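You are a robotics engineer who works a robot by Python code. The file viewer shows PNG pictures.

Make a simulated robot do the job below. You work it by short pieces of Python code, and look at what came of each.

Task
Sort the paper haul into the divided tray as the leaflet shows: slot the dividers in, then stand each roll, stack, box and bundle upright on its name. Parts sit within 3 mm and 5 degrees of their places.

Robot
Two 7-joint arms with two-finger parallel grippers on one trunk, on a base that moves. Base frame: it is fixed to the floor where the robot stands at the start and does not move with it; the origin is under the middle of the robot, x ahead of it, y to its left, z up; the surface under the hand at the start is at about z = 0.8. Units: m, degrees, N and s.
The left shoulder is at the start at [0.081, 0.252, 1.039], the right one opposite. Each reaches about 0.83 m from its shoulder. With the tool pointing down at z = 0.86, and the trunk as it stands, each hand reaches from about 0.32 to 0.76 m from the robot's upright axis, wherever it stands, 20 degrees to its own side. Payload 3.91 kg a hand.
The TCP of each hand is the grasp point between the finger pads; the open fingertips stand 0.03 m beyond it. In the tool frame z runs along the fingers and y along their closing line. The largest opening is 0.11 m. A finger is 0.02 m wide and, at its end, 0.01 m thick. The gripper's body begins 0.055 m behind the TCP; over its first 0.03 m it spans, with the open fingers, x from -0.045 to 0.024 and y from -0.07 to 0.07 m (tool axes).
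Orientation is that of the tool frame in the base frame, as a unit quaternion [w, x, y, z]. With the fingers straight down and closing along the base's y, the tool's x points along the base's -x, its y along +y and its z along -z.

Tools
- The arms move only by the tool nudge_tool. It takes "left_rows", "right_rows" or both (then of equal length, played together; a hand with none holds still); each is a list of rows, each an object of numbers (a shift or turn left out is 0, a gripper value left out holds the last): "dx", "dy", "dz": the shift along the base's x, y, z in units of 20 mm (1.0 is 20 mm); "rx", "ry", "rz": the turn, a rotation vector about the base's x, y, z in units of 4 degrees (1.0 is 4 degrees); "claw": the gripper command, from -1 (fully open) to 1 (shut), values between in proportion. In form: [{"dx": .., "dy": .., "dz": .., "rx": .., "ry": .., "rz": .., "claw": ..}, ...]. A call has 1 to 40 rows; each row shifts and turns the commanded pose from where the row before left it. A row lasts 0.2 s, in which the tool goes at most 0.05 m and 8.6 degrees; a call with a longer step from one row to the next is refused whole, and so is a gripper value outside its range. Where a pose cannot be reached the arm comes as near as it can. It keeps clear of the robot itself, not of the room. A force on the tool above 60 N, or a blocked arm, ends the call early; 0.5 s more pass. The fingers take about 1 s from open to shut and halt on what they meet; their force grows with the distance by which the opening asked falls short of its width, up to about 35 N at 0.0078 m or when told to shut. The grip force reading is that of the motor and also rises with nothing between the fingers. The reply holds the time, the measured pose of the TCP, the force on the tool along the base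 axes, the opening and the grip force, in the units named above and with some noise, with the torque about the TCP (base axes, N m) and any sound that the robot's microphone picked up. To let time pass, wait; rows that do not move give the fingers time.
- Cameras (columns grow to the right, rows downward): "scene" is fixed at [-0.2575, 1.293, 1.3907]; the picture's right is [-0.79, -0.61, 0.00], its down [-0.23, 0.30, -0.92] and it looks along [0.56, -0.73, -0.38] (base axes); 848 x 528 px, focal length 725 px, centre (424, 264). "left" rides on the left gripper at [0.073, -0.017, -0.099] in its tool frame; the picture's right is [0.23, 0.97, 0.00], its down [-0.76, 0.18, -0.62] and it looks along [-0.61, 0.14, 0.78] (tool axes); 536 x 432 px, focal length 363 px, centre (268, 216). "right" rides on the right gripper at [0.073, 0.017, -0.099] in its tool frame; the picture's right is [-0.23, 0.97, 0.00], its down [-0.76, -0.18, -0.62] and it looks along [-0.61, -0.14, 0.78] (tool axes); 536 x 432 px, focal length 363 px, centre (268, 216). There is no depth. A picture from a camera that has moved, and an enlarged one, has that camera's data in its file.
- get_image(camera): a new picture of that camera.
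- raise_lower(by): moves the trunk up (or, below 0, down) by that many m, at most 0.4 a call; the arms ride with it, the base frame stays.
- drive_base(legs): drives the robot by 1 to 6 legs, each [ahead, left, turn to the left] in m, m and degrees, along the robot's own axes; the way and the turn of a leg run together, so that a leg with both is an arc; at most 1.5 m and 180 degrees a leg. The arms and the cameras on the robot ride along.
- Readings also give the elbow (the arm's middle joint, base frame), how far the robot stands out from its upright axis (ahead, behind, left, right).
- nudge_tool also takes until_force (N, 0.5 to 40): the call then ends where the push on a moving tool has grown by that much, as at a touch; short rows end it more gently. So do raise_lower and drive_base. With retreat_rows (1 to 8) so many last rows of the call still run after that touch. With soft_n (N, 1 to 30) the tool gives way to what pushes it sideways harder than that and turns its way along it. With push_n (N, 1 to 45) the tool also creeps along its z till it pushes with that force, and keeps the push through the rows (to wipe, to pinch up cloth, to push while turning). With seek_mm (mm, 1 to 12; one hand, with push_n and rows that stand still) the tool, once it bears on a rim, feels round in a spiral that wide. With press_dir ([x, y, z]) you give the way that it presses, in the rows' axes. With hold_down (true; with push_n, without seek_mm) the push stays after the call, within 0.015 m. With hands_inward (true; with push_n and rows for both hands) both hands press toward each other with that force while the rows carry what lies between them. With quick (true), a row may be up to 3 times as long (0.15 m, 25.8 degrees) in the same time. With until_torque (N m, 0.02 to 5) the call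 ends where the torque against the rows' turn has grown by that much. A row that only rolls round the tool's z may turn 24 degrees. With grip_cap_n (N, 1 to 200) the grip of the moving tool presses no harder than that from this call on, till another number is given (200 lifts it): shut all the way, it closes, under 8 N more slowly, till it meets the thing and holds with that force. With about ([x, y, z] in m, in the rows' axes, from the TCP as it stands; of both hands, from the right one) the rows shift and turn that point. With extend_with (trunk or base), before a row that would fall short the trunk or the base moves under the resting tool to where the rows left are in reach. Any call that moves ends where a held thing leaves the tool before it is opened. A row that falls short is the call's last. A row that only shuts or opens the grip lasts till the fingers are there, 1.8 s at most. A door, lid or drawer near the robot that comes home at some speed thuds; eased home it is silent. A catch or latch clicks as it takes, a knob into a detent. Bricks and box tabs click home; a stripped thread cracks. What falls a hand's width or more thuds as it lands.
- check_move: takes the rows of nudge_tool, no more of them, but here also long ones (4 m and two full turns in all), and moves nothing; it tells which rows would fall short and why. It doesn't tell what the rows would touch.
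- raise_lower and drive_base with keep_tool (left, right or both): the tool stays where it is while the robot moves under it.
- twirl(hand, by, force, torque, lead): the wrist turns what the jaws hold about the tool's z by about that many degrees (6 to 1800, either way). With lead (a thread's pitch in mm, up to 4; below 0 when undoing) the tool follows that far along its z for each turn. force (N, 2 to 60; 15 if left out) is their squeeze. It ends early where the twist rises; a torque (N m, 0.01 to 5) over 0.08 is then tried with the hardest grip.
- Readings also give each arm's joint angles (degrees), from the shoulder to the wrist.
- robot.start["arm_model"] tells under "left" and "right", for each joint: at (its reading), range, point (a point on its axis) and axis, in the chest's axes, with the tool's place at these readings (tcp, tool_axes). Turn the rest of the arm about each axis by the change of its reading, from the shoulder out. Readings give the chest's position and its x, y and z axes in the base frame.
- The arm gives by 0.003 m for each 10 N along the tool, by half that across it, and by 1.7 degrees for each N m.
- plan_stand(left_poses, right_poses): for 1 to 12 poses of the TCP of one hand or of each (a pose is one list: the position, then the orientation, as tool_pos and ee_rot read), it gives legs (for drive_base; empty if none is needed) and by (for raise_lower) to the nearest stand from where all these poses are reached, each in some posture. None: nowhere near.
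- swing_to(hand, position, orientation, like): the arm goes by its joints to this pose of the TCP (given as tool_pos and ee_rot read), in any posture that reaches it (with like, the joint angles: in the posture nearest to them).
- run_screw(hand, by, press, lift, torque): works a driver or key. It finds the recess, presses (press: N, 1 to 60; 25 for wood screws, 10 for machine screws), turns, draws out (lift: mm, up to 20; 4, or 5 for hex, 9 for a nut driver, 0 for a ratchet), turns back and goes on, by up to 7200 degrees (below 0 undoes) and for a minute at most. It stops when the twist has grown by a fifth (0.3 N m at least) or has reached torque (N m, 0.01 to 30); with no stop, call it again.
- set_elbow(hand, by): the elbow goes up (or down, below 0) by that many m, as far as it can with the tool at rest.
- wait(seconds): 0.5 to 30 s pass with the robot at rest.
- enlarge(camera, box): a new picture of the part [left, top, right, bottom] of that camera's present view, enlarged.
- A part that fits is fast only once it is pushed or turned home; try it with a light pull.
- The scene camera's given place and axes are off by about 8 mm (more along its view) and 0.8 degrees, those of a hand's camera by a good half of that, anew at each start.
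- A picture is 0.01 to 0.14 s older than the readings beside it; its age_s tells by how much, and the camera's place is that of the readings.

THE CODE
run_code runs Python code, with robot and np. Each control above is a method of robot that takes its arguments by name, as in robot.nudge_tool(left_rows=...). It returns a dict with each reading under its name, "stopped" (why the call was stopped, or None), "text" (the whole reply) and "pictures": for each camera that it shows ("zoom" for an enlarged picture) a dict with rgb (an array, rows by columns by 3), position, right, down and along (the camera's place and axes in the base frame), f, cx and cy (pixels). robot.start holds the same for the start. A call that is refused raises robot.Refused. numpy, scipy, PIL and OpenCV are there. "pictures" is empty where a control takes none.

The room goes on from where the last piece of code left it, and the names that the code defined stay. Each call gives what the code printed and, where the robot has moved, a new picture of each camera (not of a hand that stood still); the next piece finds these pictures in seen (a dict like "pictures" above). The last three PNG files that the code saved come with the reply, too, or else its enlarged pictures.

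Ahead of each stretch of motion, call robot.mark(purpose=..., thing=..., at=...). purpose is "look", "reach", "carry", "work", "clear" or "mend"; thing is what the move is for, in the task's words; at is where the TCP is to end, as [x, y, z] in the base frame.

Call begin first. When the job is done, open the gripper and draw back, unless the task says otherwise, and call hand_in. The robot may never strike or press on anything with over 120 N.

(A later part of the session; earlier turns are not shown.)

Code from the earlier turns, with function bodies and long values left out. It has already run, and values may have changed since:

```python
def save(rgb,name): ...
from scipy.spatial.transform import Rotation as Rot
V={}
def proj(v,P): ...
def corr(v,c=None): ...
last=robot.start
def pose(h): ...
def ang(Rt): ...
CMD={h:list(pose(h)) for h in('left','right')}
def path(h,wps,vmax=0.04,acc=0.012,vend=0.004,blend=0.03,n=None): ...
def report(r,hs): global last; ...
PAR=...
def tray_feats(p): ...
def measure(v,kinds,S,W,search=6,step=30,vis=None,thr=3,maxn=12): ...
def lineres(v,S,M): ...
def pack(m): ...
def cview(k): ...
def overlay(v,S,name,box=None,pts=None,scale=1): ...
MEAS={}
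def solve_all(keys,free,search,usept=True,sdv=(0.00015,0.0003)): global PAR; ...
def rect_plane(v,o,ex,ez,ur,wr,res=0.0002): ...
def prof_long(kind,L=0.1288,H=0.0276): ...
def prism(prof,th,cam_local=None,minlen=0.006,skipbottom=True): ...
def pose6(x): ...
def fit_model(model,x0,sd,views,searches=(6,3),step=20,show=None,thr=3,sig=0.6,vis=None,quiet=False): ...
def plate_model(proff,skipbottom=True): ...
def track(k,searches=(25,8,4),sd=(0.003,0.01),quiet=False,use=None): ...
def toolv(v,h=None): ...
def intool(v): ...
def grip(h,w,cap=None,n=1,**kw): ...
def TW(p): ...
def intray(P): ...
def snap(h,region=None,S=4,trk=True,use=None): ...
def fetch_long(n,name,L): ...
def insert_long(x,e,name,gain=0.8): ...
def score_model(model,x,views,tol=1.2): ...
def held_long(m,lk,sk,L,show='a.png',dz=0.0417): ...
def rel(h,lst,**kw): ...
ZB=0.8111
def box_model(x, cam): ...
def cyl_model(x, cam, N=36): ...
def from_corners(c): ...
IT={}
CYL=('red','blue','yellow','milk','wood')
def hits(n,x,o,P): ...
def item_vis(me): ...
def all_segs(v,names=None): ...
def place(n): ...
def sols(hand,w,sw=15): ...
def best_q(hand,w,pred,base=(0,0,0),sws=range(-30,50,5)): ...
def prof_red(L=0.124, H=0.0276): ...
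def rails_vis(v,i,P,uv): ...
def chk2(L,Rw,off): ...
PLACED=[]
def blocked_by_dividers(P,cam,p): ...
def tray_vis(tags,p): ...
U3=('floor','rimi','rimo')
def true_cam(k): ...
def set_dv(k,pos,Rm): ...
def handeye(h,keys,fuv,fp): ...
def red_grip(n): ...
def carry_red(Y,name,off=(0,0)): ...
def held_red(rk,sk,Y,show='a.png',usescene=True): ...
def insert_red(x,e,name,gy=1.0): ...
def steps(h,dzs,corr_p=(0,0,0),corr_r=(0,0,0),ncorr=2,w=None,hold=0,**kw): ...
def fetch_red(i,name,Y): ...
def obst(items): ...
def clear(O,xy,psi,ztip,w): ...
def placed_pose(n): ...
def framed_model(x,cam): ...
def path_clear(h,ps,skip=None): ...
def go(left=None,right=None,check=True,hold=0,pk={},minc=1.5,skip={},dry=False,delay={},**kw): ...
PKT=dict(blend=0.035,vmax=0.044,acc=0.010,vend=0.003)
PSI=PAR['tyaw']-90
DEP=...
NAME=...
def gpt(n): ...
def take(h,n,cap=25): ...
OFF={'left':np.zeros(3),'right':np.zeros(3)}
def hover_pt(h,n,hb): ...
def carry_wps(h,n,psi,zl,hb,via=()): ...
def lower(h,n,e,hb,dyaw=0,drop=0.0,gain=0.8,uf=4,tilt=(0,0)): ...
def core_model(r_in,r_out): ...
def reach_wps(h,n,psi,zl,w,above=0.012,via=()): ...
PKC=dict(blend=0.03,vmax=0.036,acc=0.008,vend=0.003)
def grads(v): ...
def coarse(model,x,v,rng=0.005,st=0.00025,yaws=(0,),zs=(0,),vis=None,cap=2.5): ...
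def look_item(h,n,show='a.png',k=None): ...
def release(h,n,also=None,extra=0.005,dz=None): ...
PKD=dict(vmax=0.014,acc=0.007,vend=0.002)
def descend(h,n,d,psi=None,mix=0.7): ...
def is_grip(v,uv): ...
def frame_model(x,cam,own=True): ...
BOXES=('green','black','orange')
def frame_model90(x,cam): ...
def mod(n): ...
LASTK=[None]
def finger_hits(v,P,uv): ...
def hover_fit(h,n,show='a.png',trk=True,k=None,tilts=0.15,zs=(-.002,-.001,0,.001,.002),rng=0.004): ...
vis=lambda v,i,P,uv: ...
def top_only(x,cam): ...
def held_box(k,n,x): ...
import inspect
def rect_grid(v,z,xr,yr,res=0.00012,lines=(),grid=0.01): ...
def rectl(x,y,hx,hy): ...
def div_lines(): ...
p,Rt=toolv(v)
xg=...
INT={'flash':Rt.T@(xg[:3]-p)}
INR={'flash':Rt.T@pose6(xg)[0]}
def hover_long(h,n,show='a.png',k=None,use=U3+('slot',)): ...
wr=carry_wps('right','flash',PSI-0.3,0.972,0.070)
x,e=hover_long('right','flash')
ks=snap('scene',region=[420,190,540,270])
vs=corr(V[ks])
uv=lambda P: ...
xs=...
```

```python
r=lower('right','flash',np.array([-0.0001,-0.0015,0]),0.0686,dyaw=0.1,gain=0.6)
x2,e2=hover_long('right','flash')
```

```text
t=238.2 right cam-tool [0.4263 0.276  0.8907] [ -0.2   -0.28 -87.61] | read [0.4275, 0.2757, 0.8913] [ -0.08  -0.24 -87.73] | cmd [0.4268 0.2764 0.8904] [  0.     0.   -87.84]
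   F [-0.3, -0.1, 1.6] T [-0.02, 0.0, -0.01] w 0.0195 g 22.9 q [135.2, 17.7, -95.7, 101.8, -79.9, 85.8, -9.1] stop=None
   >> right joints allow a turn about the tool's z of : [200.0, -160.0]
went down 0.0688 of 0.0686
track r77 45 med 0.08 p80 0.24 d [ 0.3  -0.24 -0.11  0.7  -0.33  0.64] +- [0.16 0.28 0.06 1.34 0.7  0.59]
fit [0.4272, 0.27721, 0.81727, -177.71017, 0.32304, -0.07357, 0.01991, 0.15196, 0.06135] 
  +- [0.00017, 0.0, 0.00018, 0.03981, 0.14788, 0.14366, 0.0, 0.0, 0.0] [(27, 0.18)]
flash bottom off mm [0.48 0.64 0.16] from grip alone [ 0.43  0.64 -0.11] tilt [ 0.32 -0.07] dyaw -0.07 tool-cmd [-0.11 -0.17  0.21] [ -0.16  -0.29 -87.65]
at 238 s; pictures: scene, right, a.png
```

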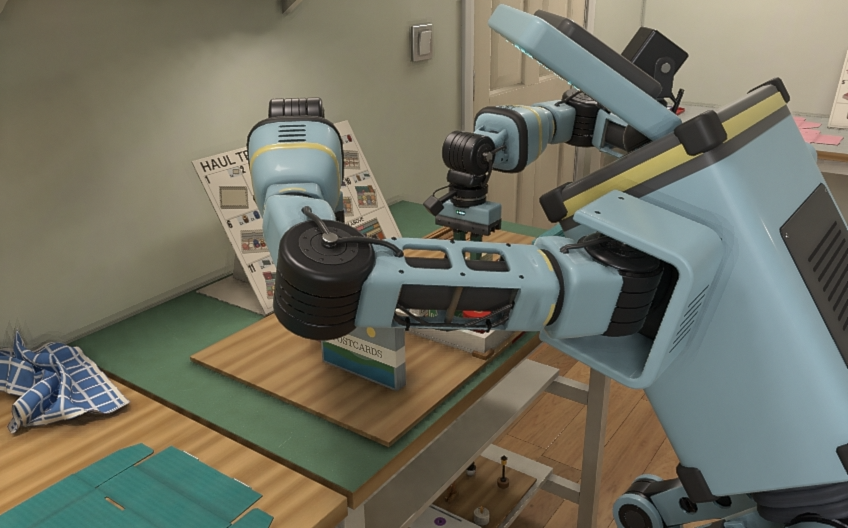

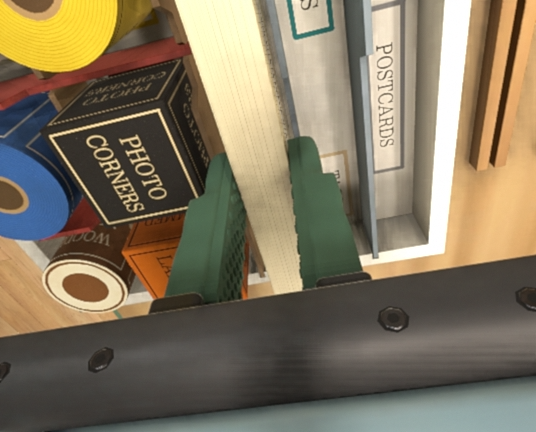

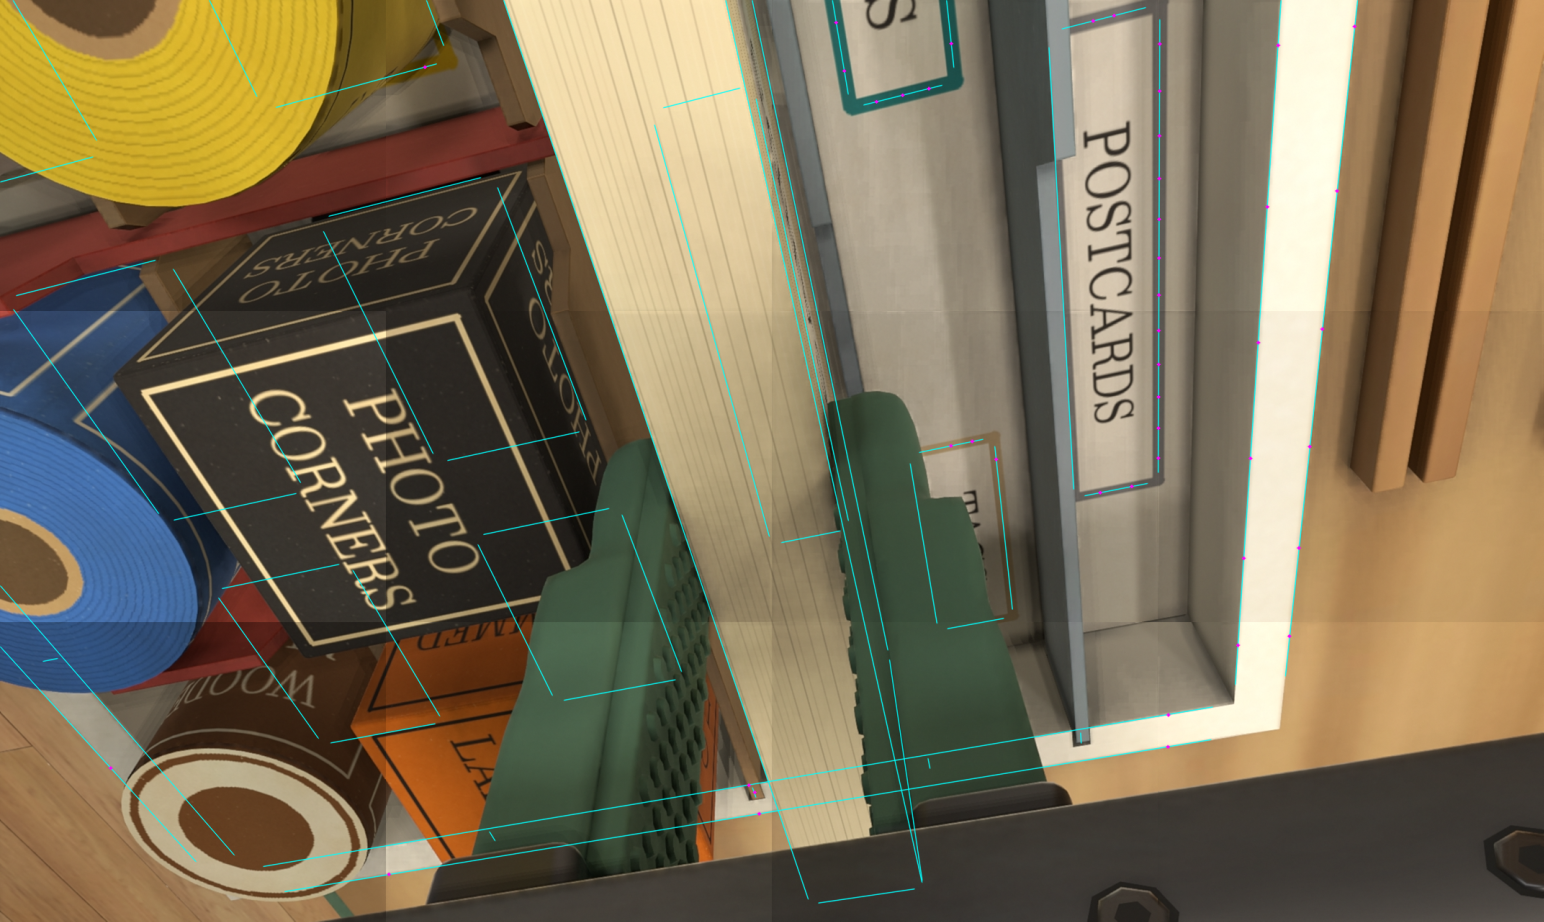

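```python
robot.mark(purpose='clear',thing=NAME['flash'],at=CMD['right'][0].tolist())
r=release('right','flash',extra=0.005)
wr=reach_wps('right','punch',-87.1,0.962,0.035,above=0.026)
robot.mark(purpose='reach',thing=NAME['punch'],at=gpt('punch').tolist())
r=go(right=wr,pk=PKT)
kr,xr_,dr=look_item('right','punch')
```

```text
t=238.9 right cam-tool [0.4262 0.276  0.8907] [ -0.2   -0.26 -87.6 ] | read [0.4274, 0.2756, 0.8913] [ -0.08  -0.24 -87.73] | cmd [0.4268 0.2764 0.8913] [  0.     0.   -87.84]
   F [-0.8, -0.2, 0.6] T [0.0, 0.0, 0.0] w 0.0244 g 0.1 q [135.2, 17.7, -95.7, 101.9, -79.9, 85.8, -9.1] stop=None
   >> right joints allow a turn about the tool's z of : [200.0, -160.0]
right 12 rows; room {'tip': (2.4, 0), 'shank': (11.8, 0), 'body': (70.6, 0), 'cam': (86.2, 0)}
t=241.8 right cam-tool [0.3591 0.0565 0.9477] [ -0.2   -0.08 -87.06] | read [0.3593, 0.0567, 0.9482] [ -0.4   -0.09 -87.16] | cmd [0.3592 0.0585 0.9486] [  0.    0.  -87.1]
   F [0.3, 0.0, -0.3] T [-0.01, -0.02, -0.04] w 0.0343 g 0.0 q [142.4, 58.6, -90.7, 128.2, -73.1, 96.1, -22.4] stop=None
   >> right joints allow a turn about the tool's z of : [200.0, -150.0]
fit [0.35976, 0.05827, 0.81051, 2.87041, 0.0, 0.0, 0.02094, 0.18735, 0.08247] 
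  +- [1e-05, 0.0002, 0.00017, 0.01674, 0.0, 0.0, 0.0, 0.0, 0.0] [(61, 0.27)]
punch score 2.5 grip point from tool mm [  0.7   1.8 -42.8] -> cmd [0.3598 0.0603 0.9058] planned [0.3592 0.0585 0.9056] yaw 2.87 tool yaw -87.06
at 242 s; pictures: scene, right, a.png
```

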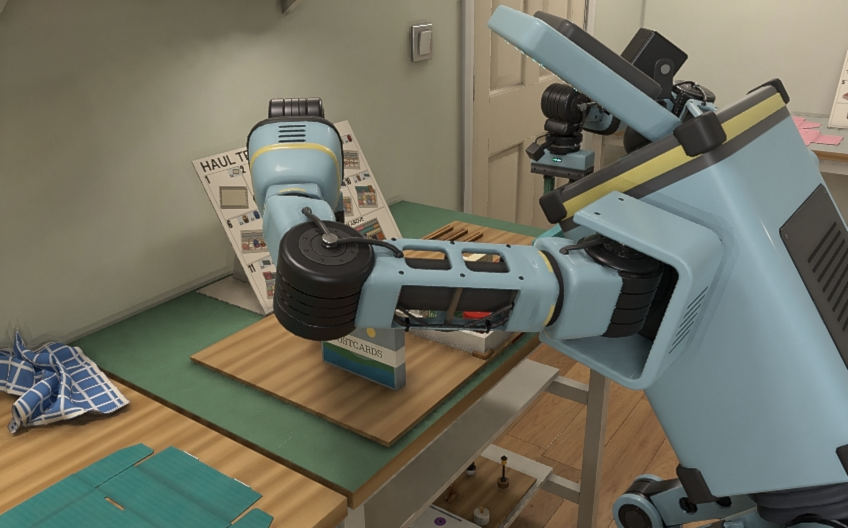

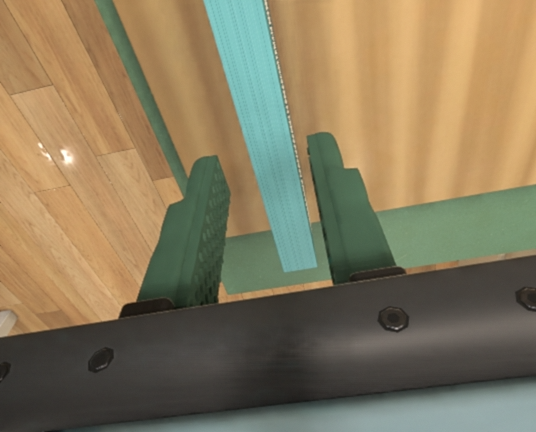

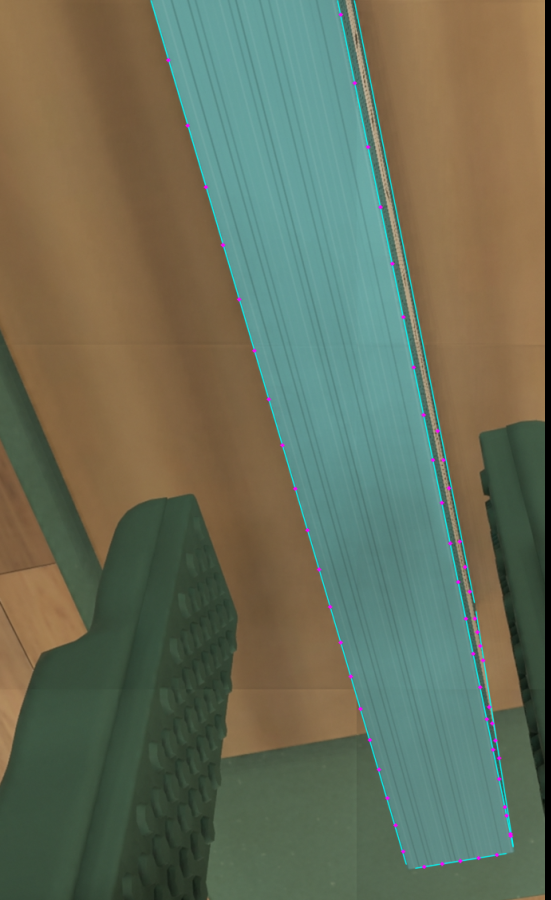

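```python
v0=cview(kr); p0,Rt0=toolv(v0); rd0=np.array(last['right_tool_pos']); xp0=xr_.copy()
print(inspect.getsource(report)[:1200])
g=np.array([0.3596,0.0596,0.9058]); robot.mark(purpose='reach',thing=NAME['punch'],at=g.tolist())
r=go(right=[(*g,-87.3)],pk=PKD)
take('right','punch')
kg=snap('right',trk=False); v=cview(kg); p,Rt=toolv(v); rd1=np.array(last['right_tool_pos'])
print('moved cam',(p-p0)*1000,'read',(rd1-rd0)*1000)
```

```text
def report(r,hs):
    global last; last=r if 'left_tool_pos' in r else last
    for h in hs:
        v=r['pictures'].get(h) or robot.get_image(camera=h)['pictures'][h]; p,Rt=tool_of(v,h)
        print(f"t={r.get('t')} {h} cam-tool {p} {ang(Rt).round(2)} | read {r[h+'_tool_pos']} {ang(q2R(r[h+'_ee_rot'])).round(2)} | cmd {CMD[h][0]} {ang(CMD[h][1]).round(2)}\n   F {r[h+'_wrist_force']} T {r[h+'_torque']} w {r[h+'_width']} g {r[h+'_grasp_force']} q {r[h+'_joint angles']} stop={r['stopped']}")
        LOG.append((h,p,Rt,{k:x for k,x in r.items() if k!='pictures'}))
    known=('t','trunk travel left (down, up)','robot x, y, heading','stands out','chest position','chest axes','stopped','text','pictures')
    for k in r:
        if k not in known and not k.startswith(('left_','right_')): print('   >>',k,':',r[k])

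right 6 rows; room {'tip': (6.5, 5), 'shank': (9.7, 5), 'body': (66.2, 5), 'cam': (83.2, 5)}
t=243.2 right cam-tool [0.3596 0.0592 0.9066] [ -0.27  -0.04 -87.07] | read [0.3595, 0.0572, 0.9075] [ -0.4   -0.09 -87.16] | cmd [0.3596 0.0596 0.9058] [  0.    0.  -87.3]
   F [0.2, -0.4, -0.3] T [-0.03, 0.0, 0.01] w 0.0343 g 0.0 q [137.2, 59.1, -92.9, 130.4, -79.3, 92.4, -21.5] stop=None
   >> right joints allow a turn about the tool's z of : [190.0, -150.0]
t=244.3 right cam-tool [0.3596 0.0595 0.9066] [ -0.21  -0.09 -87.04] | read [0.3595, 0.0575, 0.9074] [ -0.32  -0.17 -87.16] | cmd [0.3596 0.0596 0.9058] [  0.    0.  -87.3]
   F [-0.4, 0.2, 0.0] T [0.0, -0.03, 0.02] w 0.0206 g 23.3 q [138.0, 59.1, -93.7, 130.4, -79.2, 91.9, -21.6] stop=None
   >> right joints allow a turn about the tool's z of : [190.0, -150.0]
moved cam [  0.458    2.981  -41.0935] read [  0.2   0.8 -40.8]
at 244 s; pictures: scene, right, 1358_zoom.png, 1359_zoom.png, 1360_zoom.png
```

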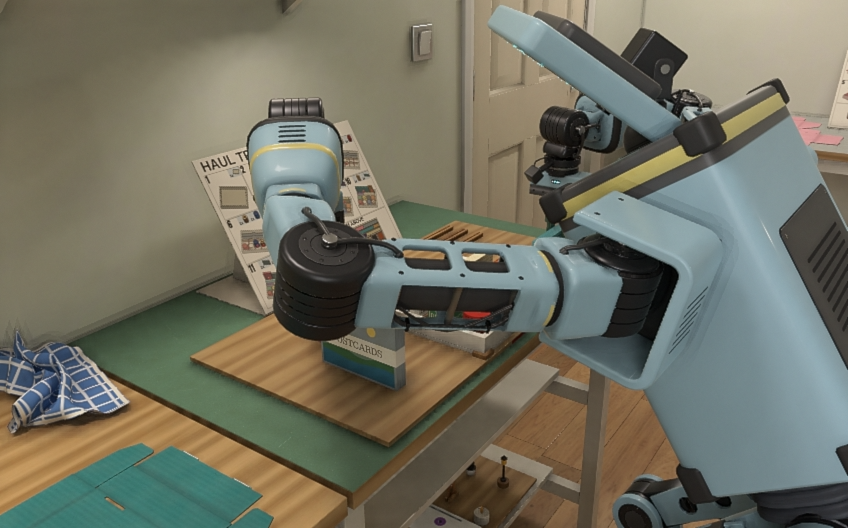

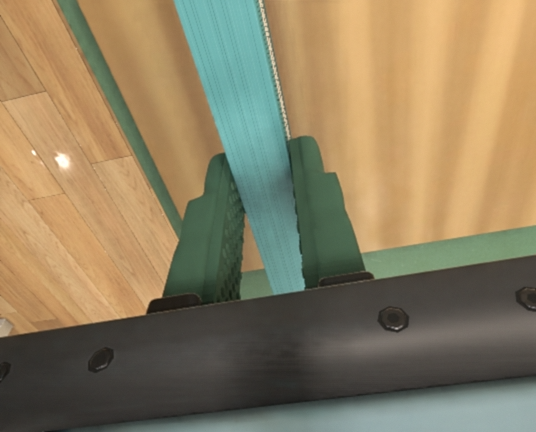

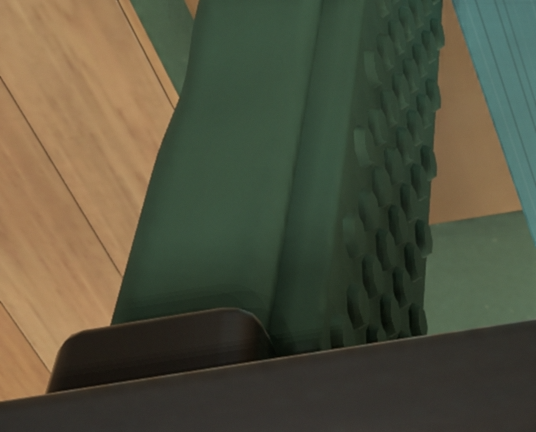

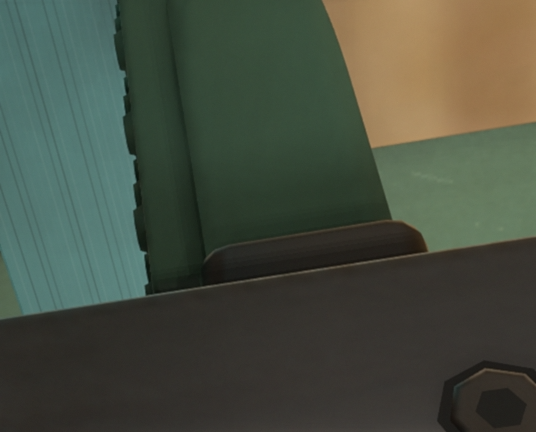

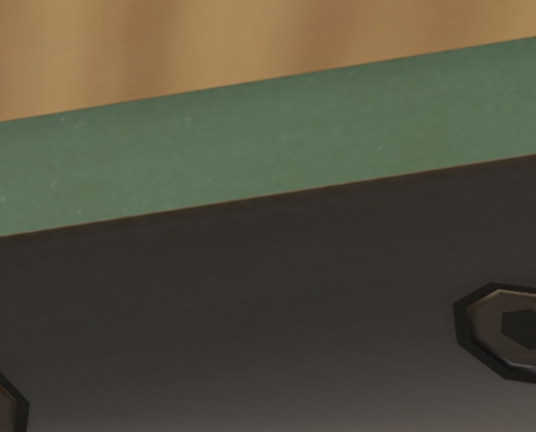

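```python
def edge_model(x,cam):
    c,s=np.cos(np.radians(x[1])),np.sin(np.radians(x[1]))
    return {0:np.array([[0.36+0.05*c,x[0]+0.05*s,ZB],[0.36+0.17*c,x[0]+0.17*s,ZB]]),1:np.array([[0.36-0.04*c,x[0]-0.04*s,ZB],[0.36+0.01*c,x[0]+0.01*s,ZB]])}
def backproj(v,uv,z):
    d=v['along']+v['right']*(uv[0]-v['cx'])/v['f']+v['down']*(uv[1]-v['cy'])/v['f']; return v['position']+d*(z-v['position'][2])/d[2]
for k,uvs in((kr,[(400,206),(530,185)]),(kg,[(400,246),(530,226)])):
    vv=cview(k); A=[backproj(vv,np.array(u)*4,ZB) for u in uvs]; yaw=np.degrees(np.arctan2(A[1][1]-A[0][1],A[1][0]-A[0][0])); y0=A[0][1]-(A[0][0]-.36)*np.tan(np.radians(yaw))
    xe=fit_model(edge_model,[y0,yaw],[.003,2],[vv],searches=(15,6,3),vis=lambda v,i,P,uv:not finger_hits(v,P,uv) and not hits('punch',IT['punch'],v['position'],P),thr=1.0)
    xf=fit_model(mod('punch'),xp0,[.001,.002 if k==kr else 0,.002,.5,0,0,0,0,0],[vv],searches=(10,5,2.5),vis=lambda v,i,P,uv:not finger_hits(v,P,uv),thr=1.0,show='a.png')
    print(k,'edge y',xe,'tool',toolv(vv)[0],ang(toolv(vv)[1]))
```

```text
fit [-0.06927, 2.37645] 
  +- [7e-05, 0.0316] [(22, 0.04)]
fit [0.35932, 0.05415, 0.80675, 2.91048, 0.0, 0.0, 0.02094, 0.18735, 0.08247] 
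  +- [2e-05, 0.00024, 0.00021, 0.01785, 0.0, 0.0, 0.0, 0.0, 0.0] [(57, 0.19)]
r78 edge y [-0.0693  2.3764] tool [0.3591 0.0565 0.9477] [ -0.199   -0.0778 -87.0643]
fit [-0.06914, 2.45937] 
  +- [7e-05, 0.03341] [(25, 0.04)]
fit [0.35976, 0.05827, 0.8117, 2.84622, 0.0, 0.0, 0.02094, 0.18735, 0.08247] 
  +- [3e-05, 0.0, 0.00012, 0.02378, 0.0, 0.0, 0.0, 0.0, 0.0] [(32, 0.34)]
r79 edge y [-0.0691  2.4594] tool [0.3596 0.0595 0.9066] [ -0.2062  -0.0904 -87.0362]
at 244 s; pictures: a.png
```

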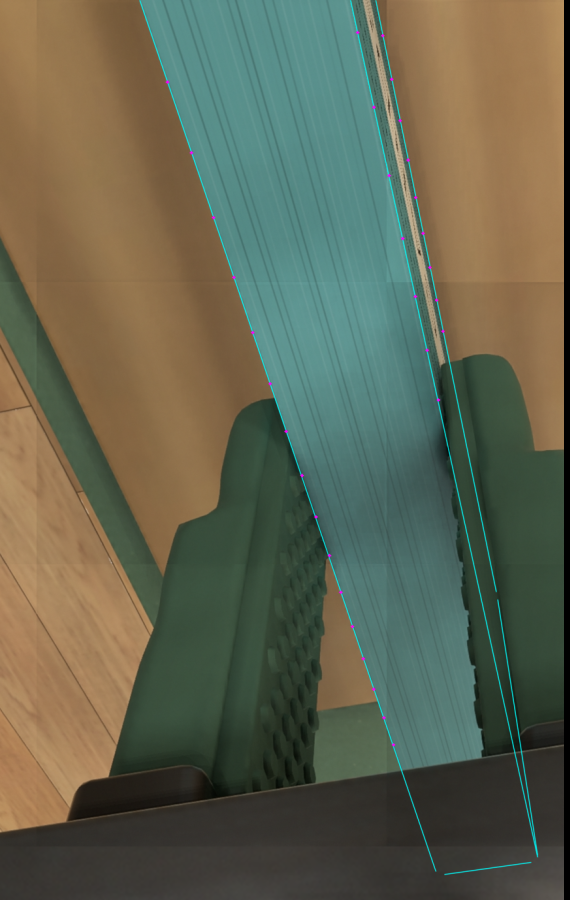

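```python
xg=xf.copy(); xg[1]=0.0590; xg[2]=ZB+0.0003; xg[0]-=0.00004
INT['punch']=Rt.T@(xg[:3]-p); INR['punch']=Rt.T@pose6(xg)[0]; print(INT['punch']*1000)
OFF['right']=np.array([-0.0003,0.0005,0])
wr=carry_wps('right','punch',PSI-0.2,0.995,0.070)
go(right=wr,pk=PKC,dry=True)
for p_ in path('right',wr,**PKC): print(p_[0].round(3),ang(p_[1])[2].round(0))
```

```text
[-0.1156  0.0093 95.2464]
right 16 rows; room {'tip': (72.7, 15), 'shank': (96.7, 15), 'body': (130.4, 15), 'cam': (106.8, 0), 'item': (11.6, 15)}
[0.36  0.06  0.913] -87.0
[0.36  0.06  0.927] -87.0
[0.36 0.06 0.95] -87.0
[0.36  0.062 0.98 ] -87.0
[0.369 0.089 0.995] -87.0
[0.38  0.123 0.995] -87.0
[0.39  0.156 0.995] -87.0
[0.401 0.19  0.995] -88.0
[0.412 0.223 0.995] -88.0
[0.422 0.256 0.995] -88.0
[0.432 0.289 0.995] -88.0
[0.441 0.315 0.995] -88.0
[0.447 0.336 0.995] -88.0
[0.452 0.35  0.992] -88.0
[0.453 0.354 0.985] -88.0
[0.453 0.354 0.982] -88.0
at 244 s; pictures: scene
```

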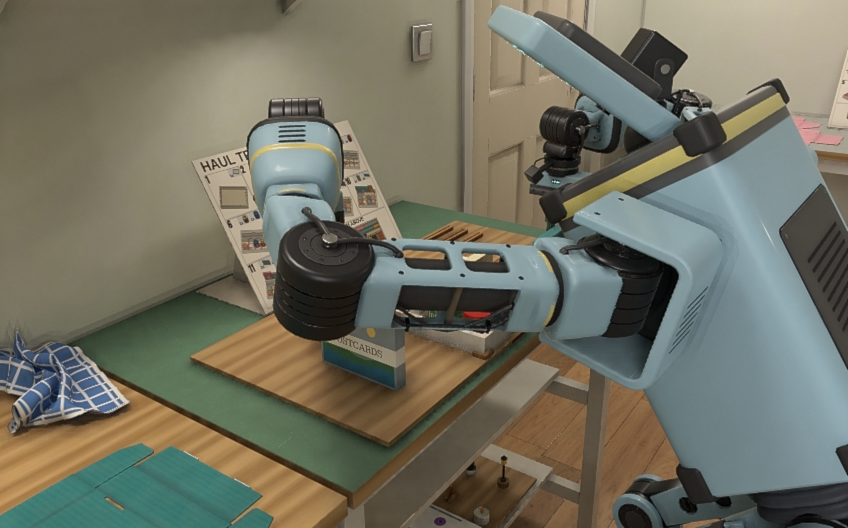

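```python
robot.mark(purpose='carry',thing=NAME['punch'],at=hover_pt('right','punch',0).tolist())
r=go(right=wr,pk=PKC)
x,e=hover_long('right','punch')
ks=snap('scene',region=[400,180,530,260]); vs=corr(V[ks])
xs=fit_model(mod('punch'),x,[.0005,.002,.0005,.1,0,0,0,0,0],[vs],searches=(5,3),step=8,vis=lambda v,i,P,uv:uv[1]<236*4,thr=1.0,show='b.png')
print((intray(xs[:3])-intray(place('punch')))*1000)
```

```text
right 16 rows; room {'tip': (72.7, 15), 'shank': (96.7, 15), 'body': (130.4, 15), 'cam': (106.8, 0), 'item': (11.6, 15)}
t=248.0 right cam-tool [0.4519 0.3522 0.9816] [ -0.08  -0.18 -87.58] | read [0.4516, 0.3529, 0.9819] [ -0.08  -0.24 -87.73] | cmd [0.453  0.3537 0.9816] [  0.     0.   -87.84]
   F [-0.3, 0.8, -1.6] T [0.01, 0.0, -0.01] w 0.0206 g 23.0 q [142.8, 3.1, -90.7, 80.0, -71.6, 93.6, -14.9] stop=None
   >> right joints allow a turn about the tool's z of : [200.0, -160.0]
track r80 48 med 0.1 p80 0.24 d [-0.56 -0.29 -0.66 -0.1   0.65  1.99] +- [0.38 0.38 0.15 1.21 1.17 0.72]
fit [0.45107, 0.35263, 0.88688, 2.22142, 0.45658, 0.12245, 0.02094, 0.18735, 0.08247] 
  +- [3e-05, 0.0, 0.00016, 0.03437, 0.02482, 0.13384, 0.0, 0.0, 0.0] [(32, 0.13)]
punch bottom off mm [-2.27 -0.49 69.76] from grip alone [-1.32 -0.53 69.53] tilt [0.46 0.12] dyaw -0.13 tool-cmd [-1.47 -0.79  0.31] [ -0.1   -0.28 -87.65]
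fit [0.45128, 0.35289, 0.88734, 2.23621, 0.45658, 0.12245, 0.02094, 0.18735, 0.08247] 
  +- [0.00041, 0.00063, 0.00024, 0.06589, 0.0, 0.0, 0.0, 0.0, 0.0] [(55, 0.33)]
[-2.0489 -0.2293 70.2261]
at 248 s; pictures: scene, right, a.png, b.png
```

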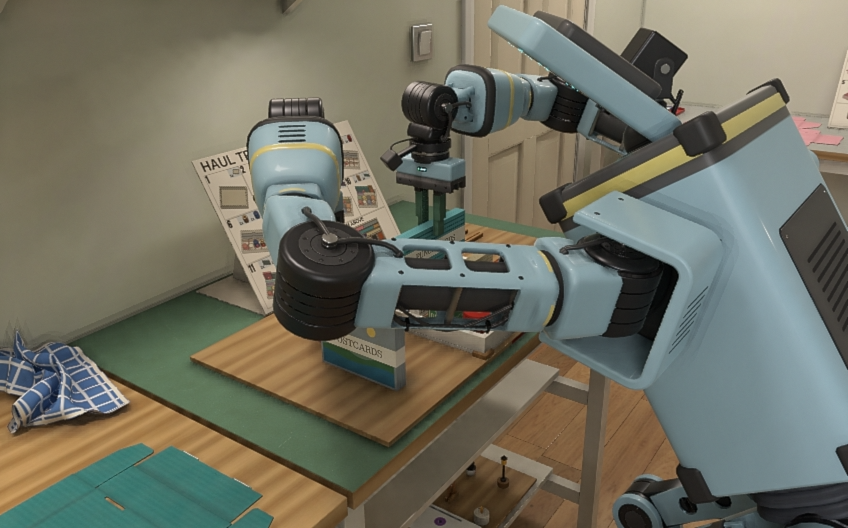

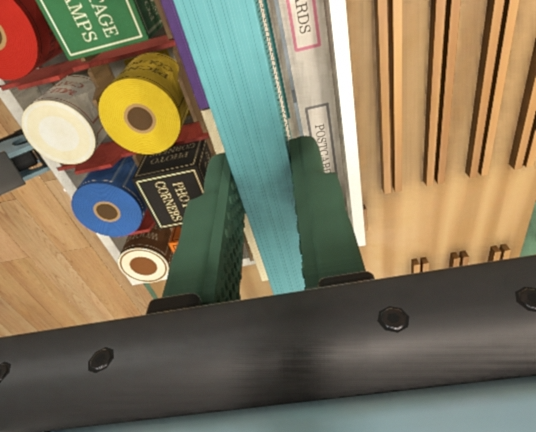

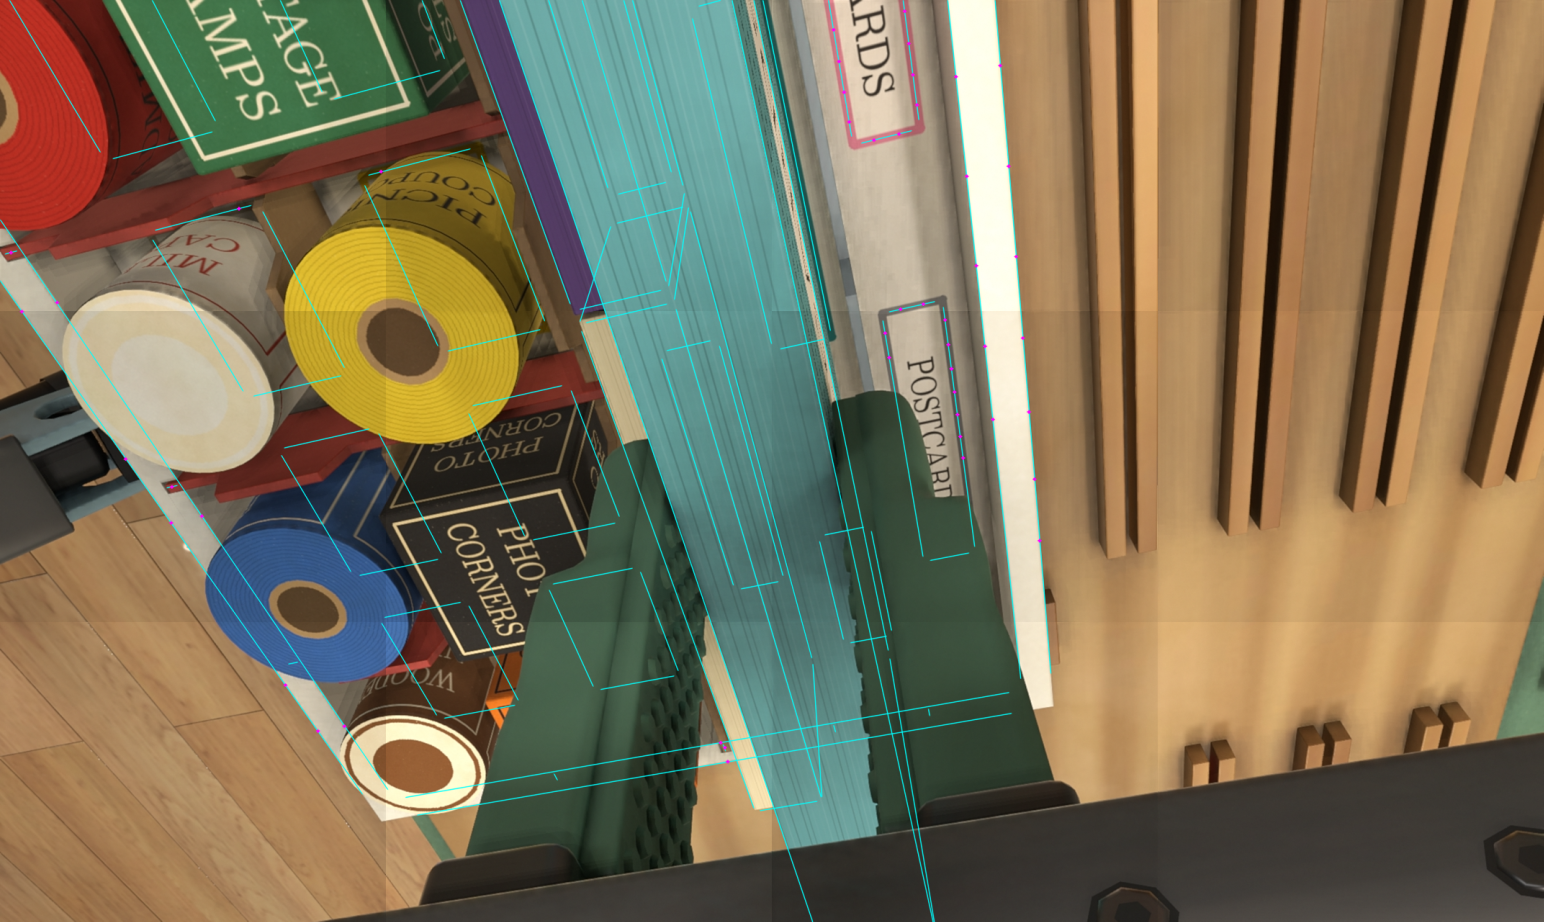

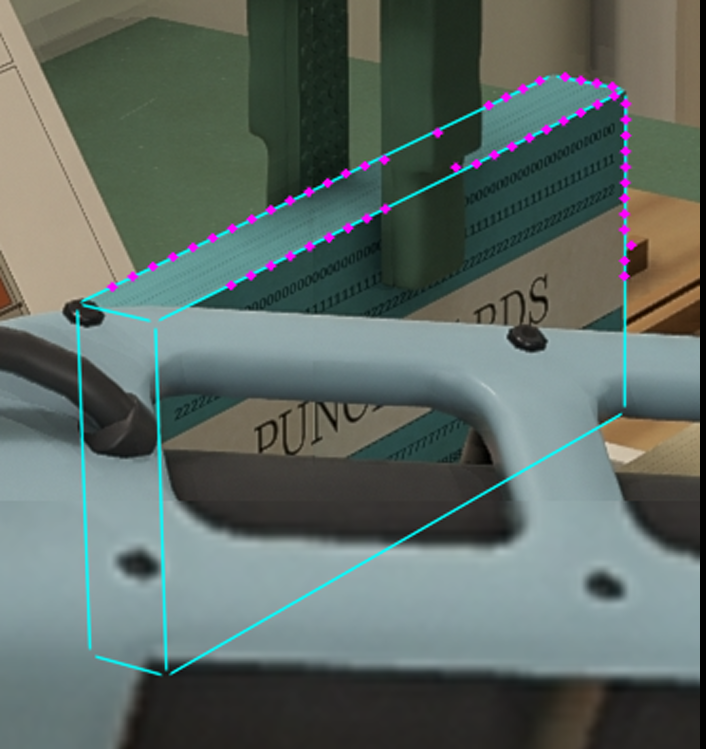

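```python
v=cview(LASTK[0])
a=rect_grid(v,0.0628,(0.0,0.05),(0.01,0.07),res=0.00008,lines=rectl(PAR['r3'],PAR['yplay'],.0099,.0441))
b=rect_grid(v,0.06135,(0.0,0.05),(0.01,0.07),res=0.00008,lines=rectl(PAR['r3'],PAR['yflash'],.00995,.076))
c=rect_grid(v,0.06135,(0.0,0.05),(-0.15,-0.09),res=0.00008,lines=rectl(PAR['r3'],PAR['yflash'],.00995,.076))
save(np.vstack([np.hstack([a,b]),np.hstack([c,c*0])]),'a.png')
```

```text
at 248 s; pictures: a.png
```

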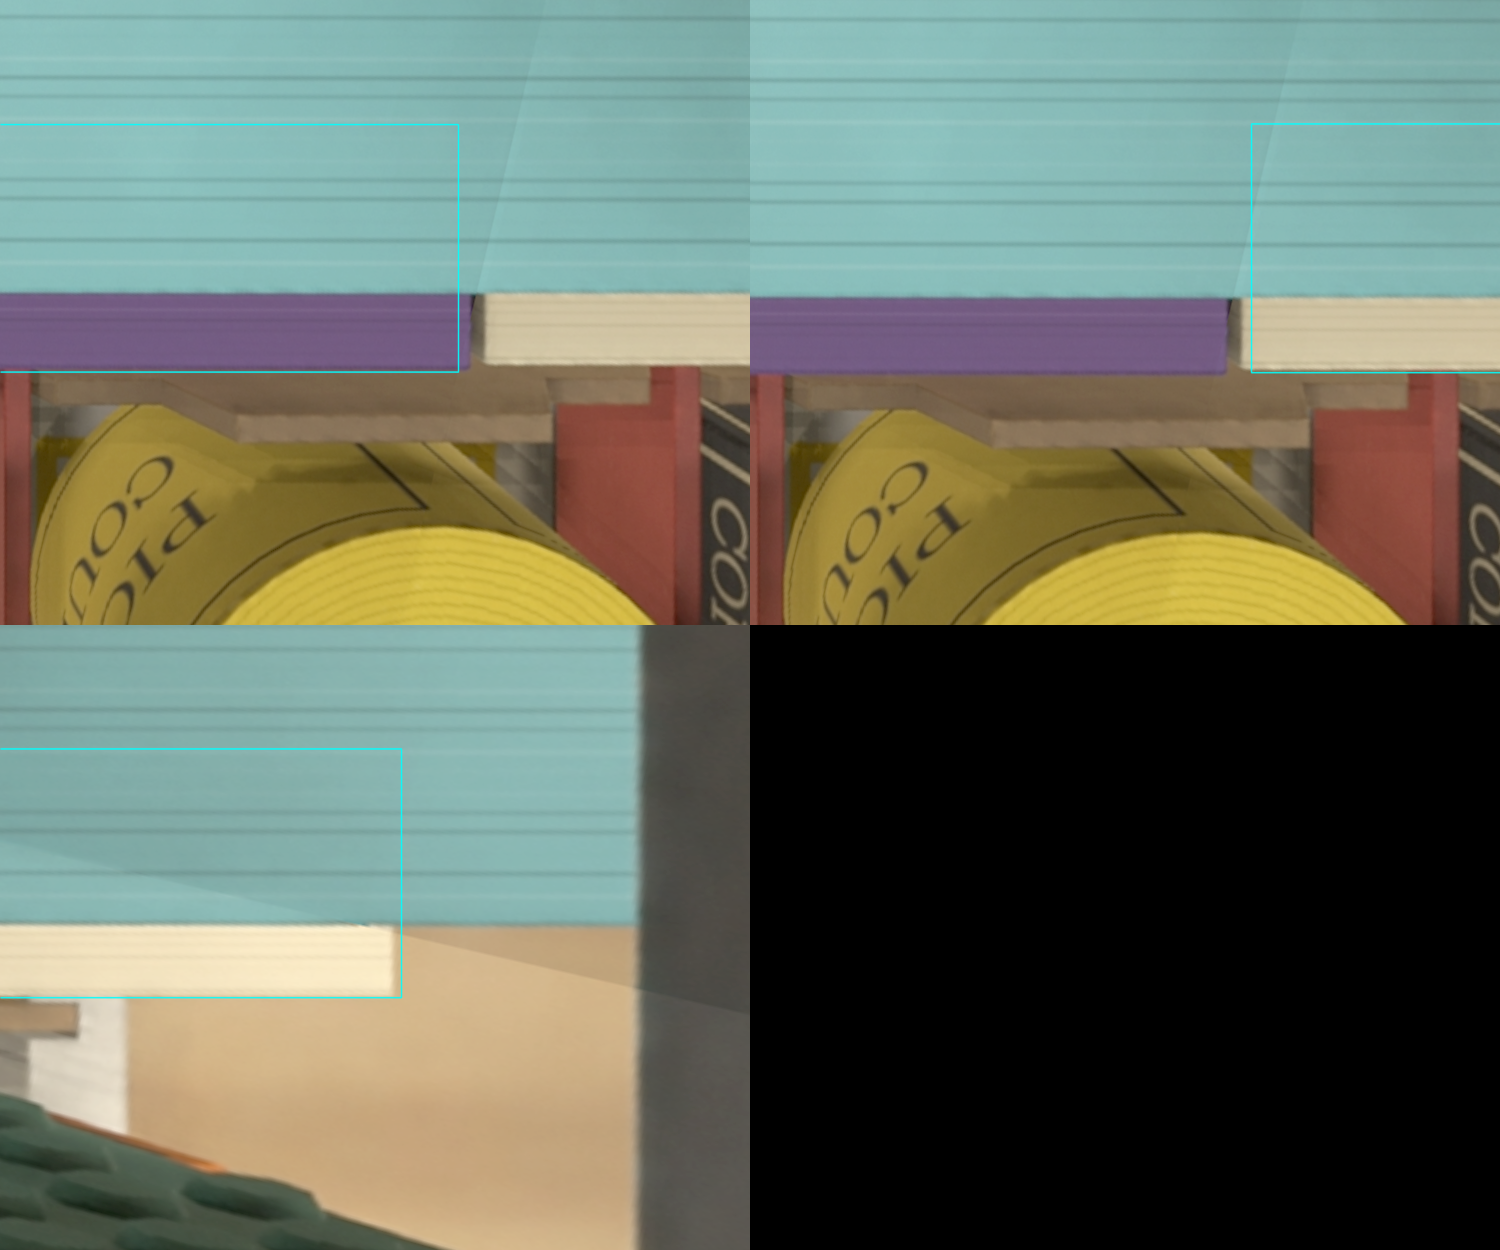

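```python
r=lower('right','punch',np.array([-0.0007,0.0004,0]),0.0697,dyaw=0.1,gain=1.0)
x2,e2=hover_long('right','punch')
```

```text
t=252.1 right cam-tool [0.4538 0.3529 0.9126] [ -0.02  -0.16 -87.65] | read [0.4536, 0.3532, 0.9129] [ -0.08  -0.24 -87.73] | cmd [0.4537 0.3533 0.9104] [  0.     0.   -87.74]
   F [0.7, -0.2, -1.4] T [0.03, 0.0, 0.0] w 0.0206 g 23.2 q [138.0, 3.6, -95.7, 83.7, -75.6, 86.9, -13.2] stop=stopped in row 18 (right hand): the force on the tool changed by as much as was asked; the commanded pose now lies on the row's line, as far along as the tool got
   >> right joints allow a turn about the tool's z of : [210.0, -160.0]
   >> stopped in row 18 (right hand) : the force on the tool changed by as much as was asked; the commanded pose now lies on the row's line, as far along as the tool got
went down 0.069 of 0.0697
track r82 32 med 0.14 p80 0.24 d [-0.67 -0.28  0.33  0.59  1.57  0.63] +- [0.37 0.5  0.25 2.23 1.36 1.26]
fit [0.45378, 0.35296, 0.81731, 2.28137, -0.17426, 0.18985, 0.02094, 0.18735, 0.08247] 
  +- [0.00022, 0.0, 0.00019, 0.04037, 0.1464, 0.14305, 0.0, 0.0, 0.0] [(21, 0.14)]
punch bottom off mm [ 0.45 -0.27  0.19] from grip alone [ 0.44 -0.27 -0.26] tilt [-0.17  0.19] dyaw -0.07 tool-cmd [-0.4  -0.26 -0.64] [ -0.    -0.26 -87.63]
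at 252 s; pictures: scene, right, a.png
```

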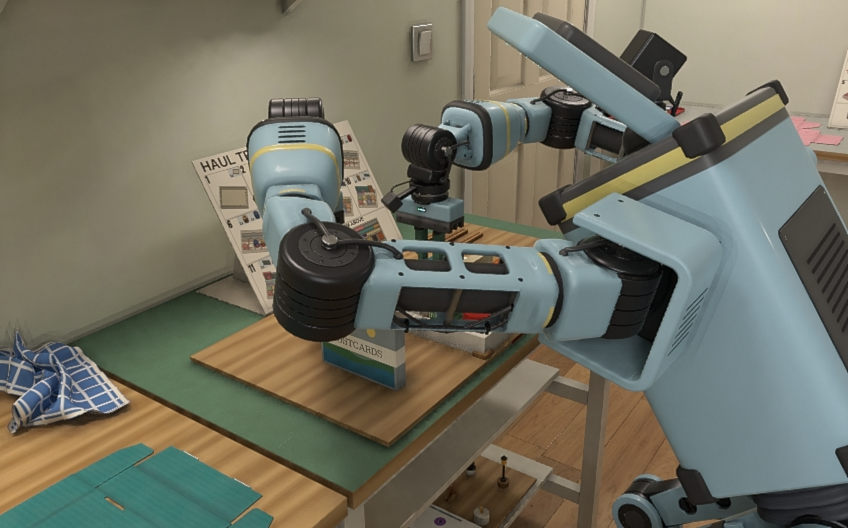

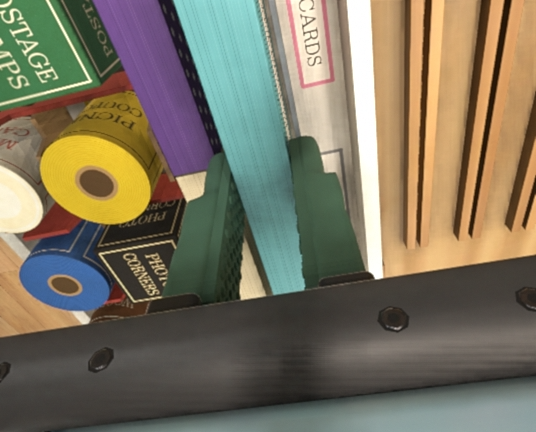

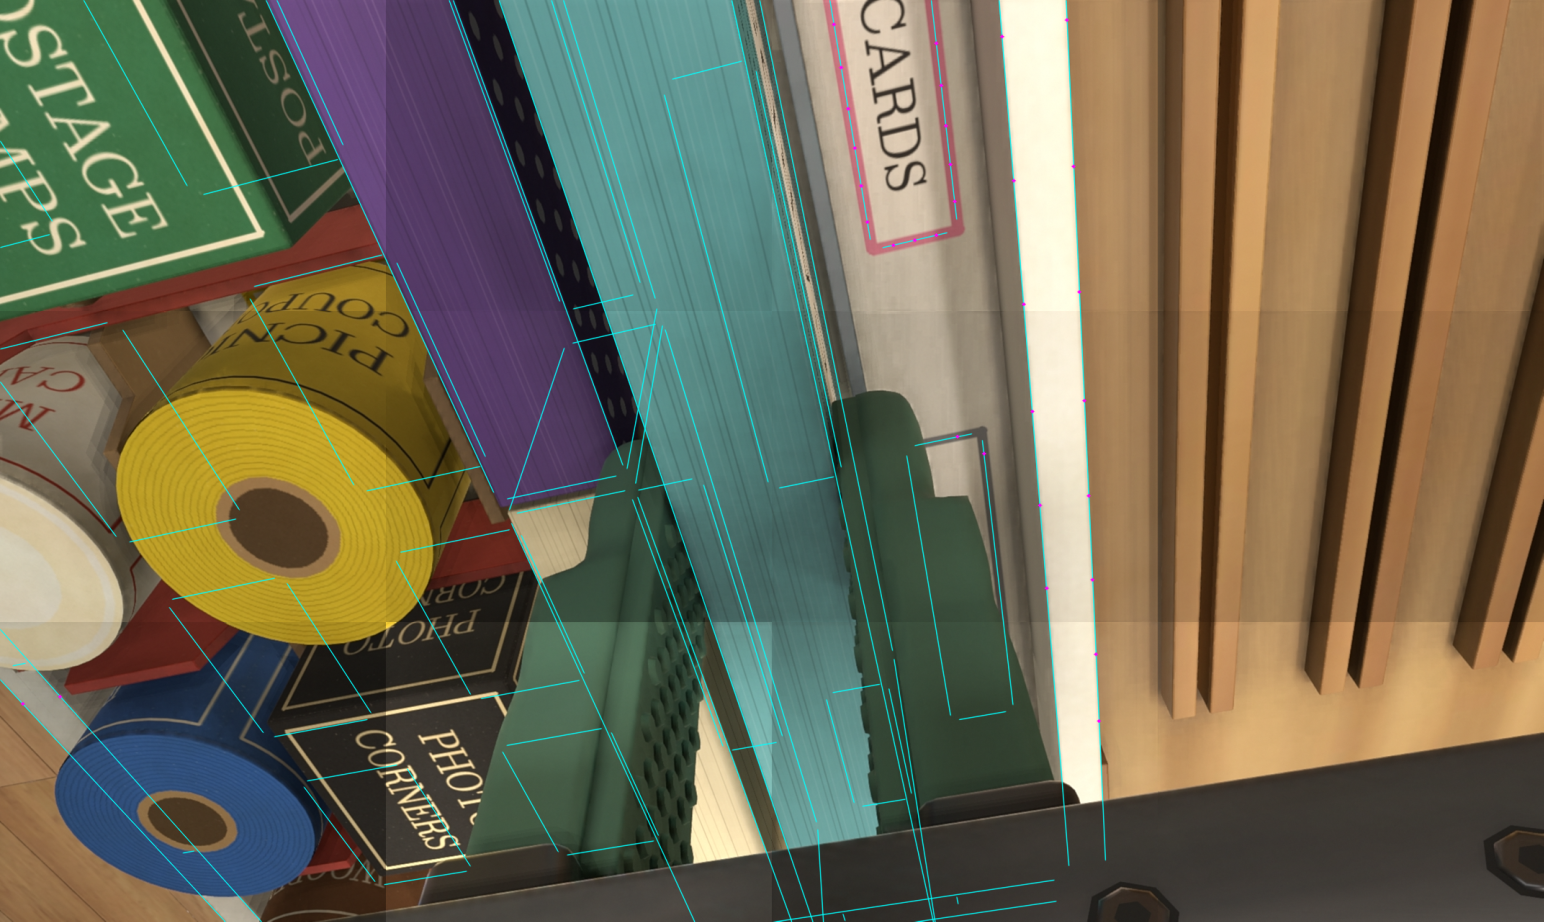

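```python
robot.mark(purpose='clear',thing=NAME['punch'],at=CMD['right'][0].tolist())
r=release('right','punch',extra=0.005)
pR=CMD['right'][0]; g=gpt('tags')
wr=[(pR[0],pR[1],0.985),(0.44,-0.02,1.0,-70,0.08)]
wl=[(g[0],g[1],0.99,-90.1),(g[0],g[1],g[2]+DEP['tags']+0.012)]
go(left=wl,right=wr,pk={'left':PKC,'right':PKT},delay={'left':4},dry=True)
```

```text
t=252.9 right cam-tool [0.4538 0.353  0.9127] [ -0.    -0.16 -87.66] | read [0.4537, 0.3532, 0.9129] [ -0.08  -0.24 -87.73] | cmd [0.4537 0.3533 0.9127] [  0.     0.   -87.74]
   F [0.0, -0.8, -0.2] T [-0.01, -0.03, -0.01] w 0.0257 g 0.1 q [138.0, 3.6, -95.7, 83.7, -75.6, 86.9, -13.3] stop=None
   >> right joints allow a turn about the tool's z of : [210.0, -160.0]
left 15 rows; room {'tip': (13.0, 12), 'shank': (17.4, 12), 'body': (75.0, 12), 'cam': (92.0, 12)}
right 15 rows; room {'tip': (2.9, 0), 'shank': (12.4, 0), 'body': (71.0, 0), 'cam': (52.5, 0)}
hands apart 0.277
at 253 s; pictures: scene, right
```

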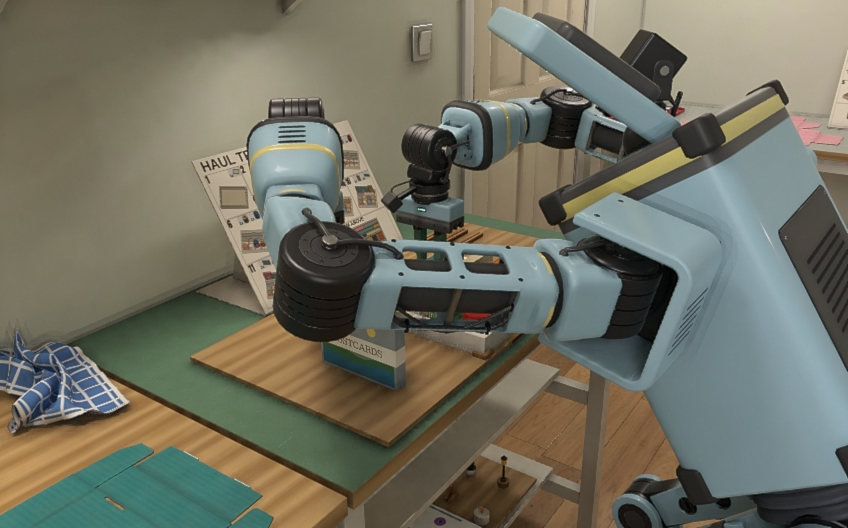

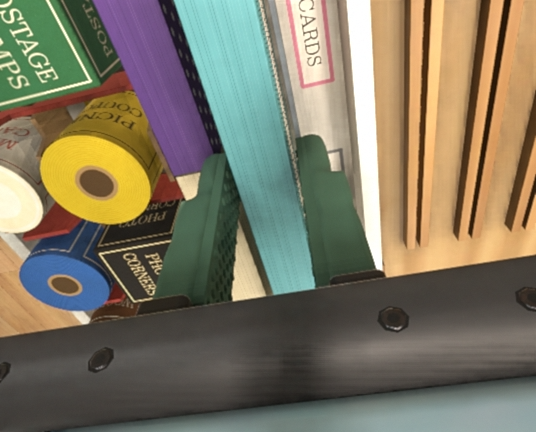

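```python
wr=[(pR[0],pR[1],0.985),(0.42,-0.06,1.0,None,0.11)]
robot.mark(purpose='reach',thing=NAME['tags'],at=g.tolist())
r=go(left=wl,right=wr,pk={'left':PKC,'right':PKT},delay={'left':4})
kl,xl,dl=look_item('left','tags')
v=cview(kl); x=fit_model(mod('tags'),xl,[.001,.001,.0005,.5,0,0,.0005,.002,0],[v],searches=(8,4,2.5),vis=item_vis('tags'),thr=1.0,show='a.png')
```

```text
left 16 rows; room {'tip': (13.0, 12), 'shank': (17.4, 12), 'body': (75.0, 12), 'cam': (92.0, 12)}
right 16 rows; room {'tip': (2.9, 0), 'shank': (12.4, 0), 'body': (71.0, 0), 'cam': (52.5, 0)}
hands apart 0.277
t=256.6 left cam-tool [0.4653 0.5181 0.9584] [  0.17  -0.03 -90.12] | read [0.4663, 0.5163, 0.9582] [  0.24   0.08 -90.  ] | cmd [0.4678 0.5177 0.9569] [  0.    0.  -90.1]
   F [0.3, -0.6, -0.1] T [0.01, -0.03, 0.03] w 0.0317 g 0.1 q [134.3, 44.7, -84.0, 104.1, 100.5, -101.1, -29.2] stop=None
t=256.6 right cam-tool [ 0.4205 -0.0617  0.9993] [ -0.     0.04 -87.32] | read [0.4192, -0.0613, 1.0002] [  0.08   0.08 -87.41] | cmd [ 0.42 -0.06  1.  ] [  0.     0.   -87.74]
   F [0.2, 0.0, -1.0] T [0.01, 0.0, 0.05] w 0.1098 g 0.2 q [145.8, 66.3, -89.6, 108.2, -74.7, 106.6, -48.4] stop=None
   >> left joints allow a turn about the tool's z of : [140.0, -200.0]
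   >> right joints allow a turn about the tool's z of : [220.0, -120.0]
fit [0.46663, 0.51773, 0.8111, -0.06526, 0.0, 0.0, 0.02088, 0.05582, 0.10484] 
  +- [1e-05, 4e-05, 8e-05, 0.02847, 0.0, 0.0, 0.0, 0.0, 0.0] [(108, 0.3)]
tags score 2.24 grip point from tool mm [  1.3  -0.3 -31.5] -> cmd [0.4691 0.5173 0.9255] planned [0.4678 0.5177 0.9269] yaw -0.07 tool yaw -90.12
fit [0.46661, 0.51778, 0.81121, -0.06728, 0.0, 0.0, 0.02082, 0.05585, 0.10484] 
  +- [4e-05, 0.00017, 0.00032, 0.02743, 0.0, 0.0, 5e-05, 0.00014, 0.0] [(109, 0.23)]
at 257 s; pictures: scene, right, left, a.png
```

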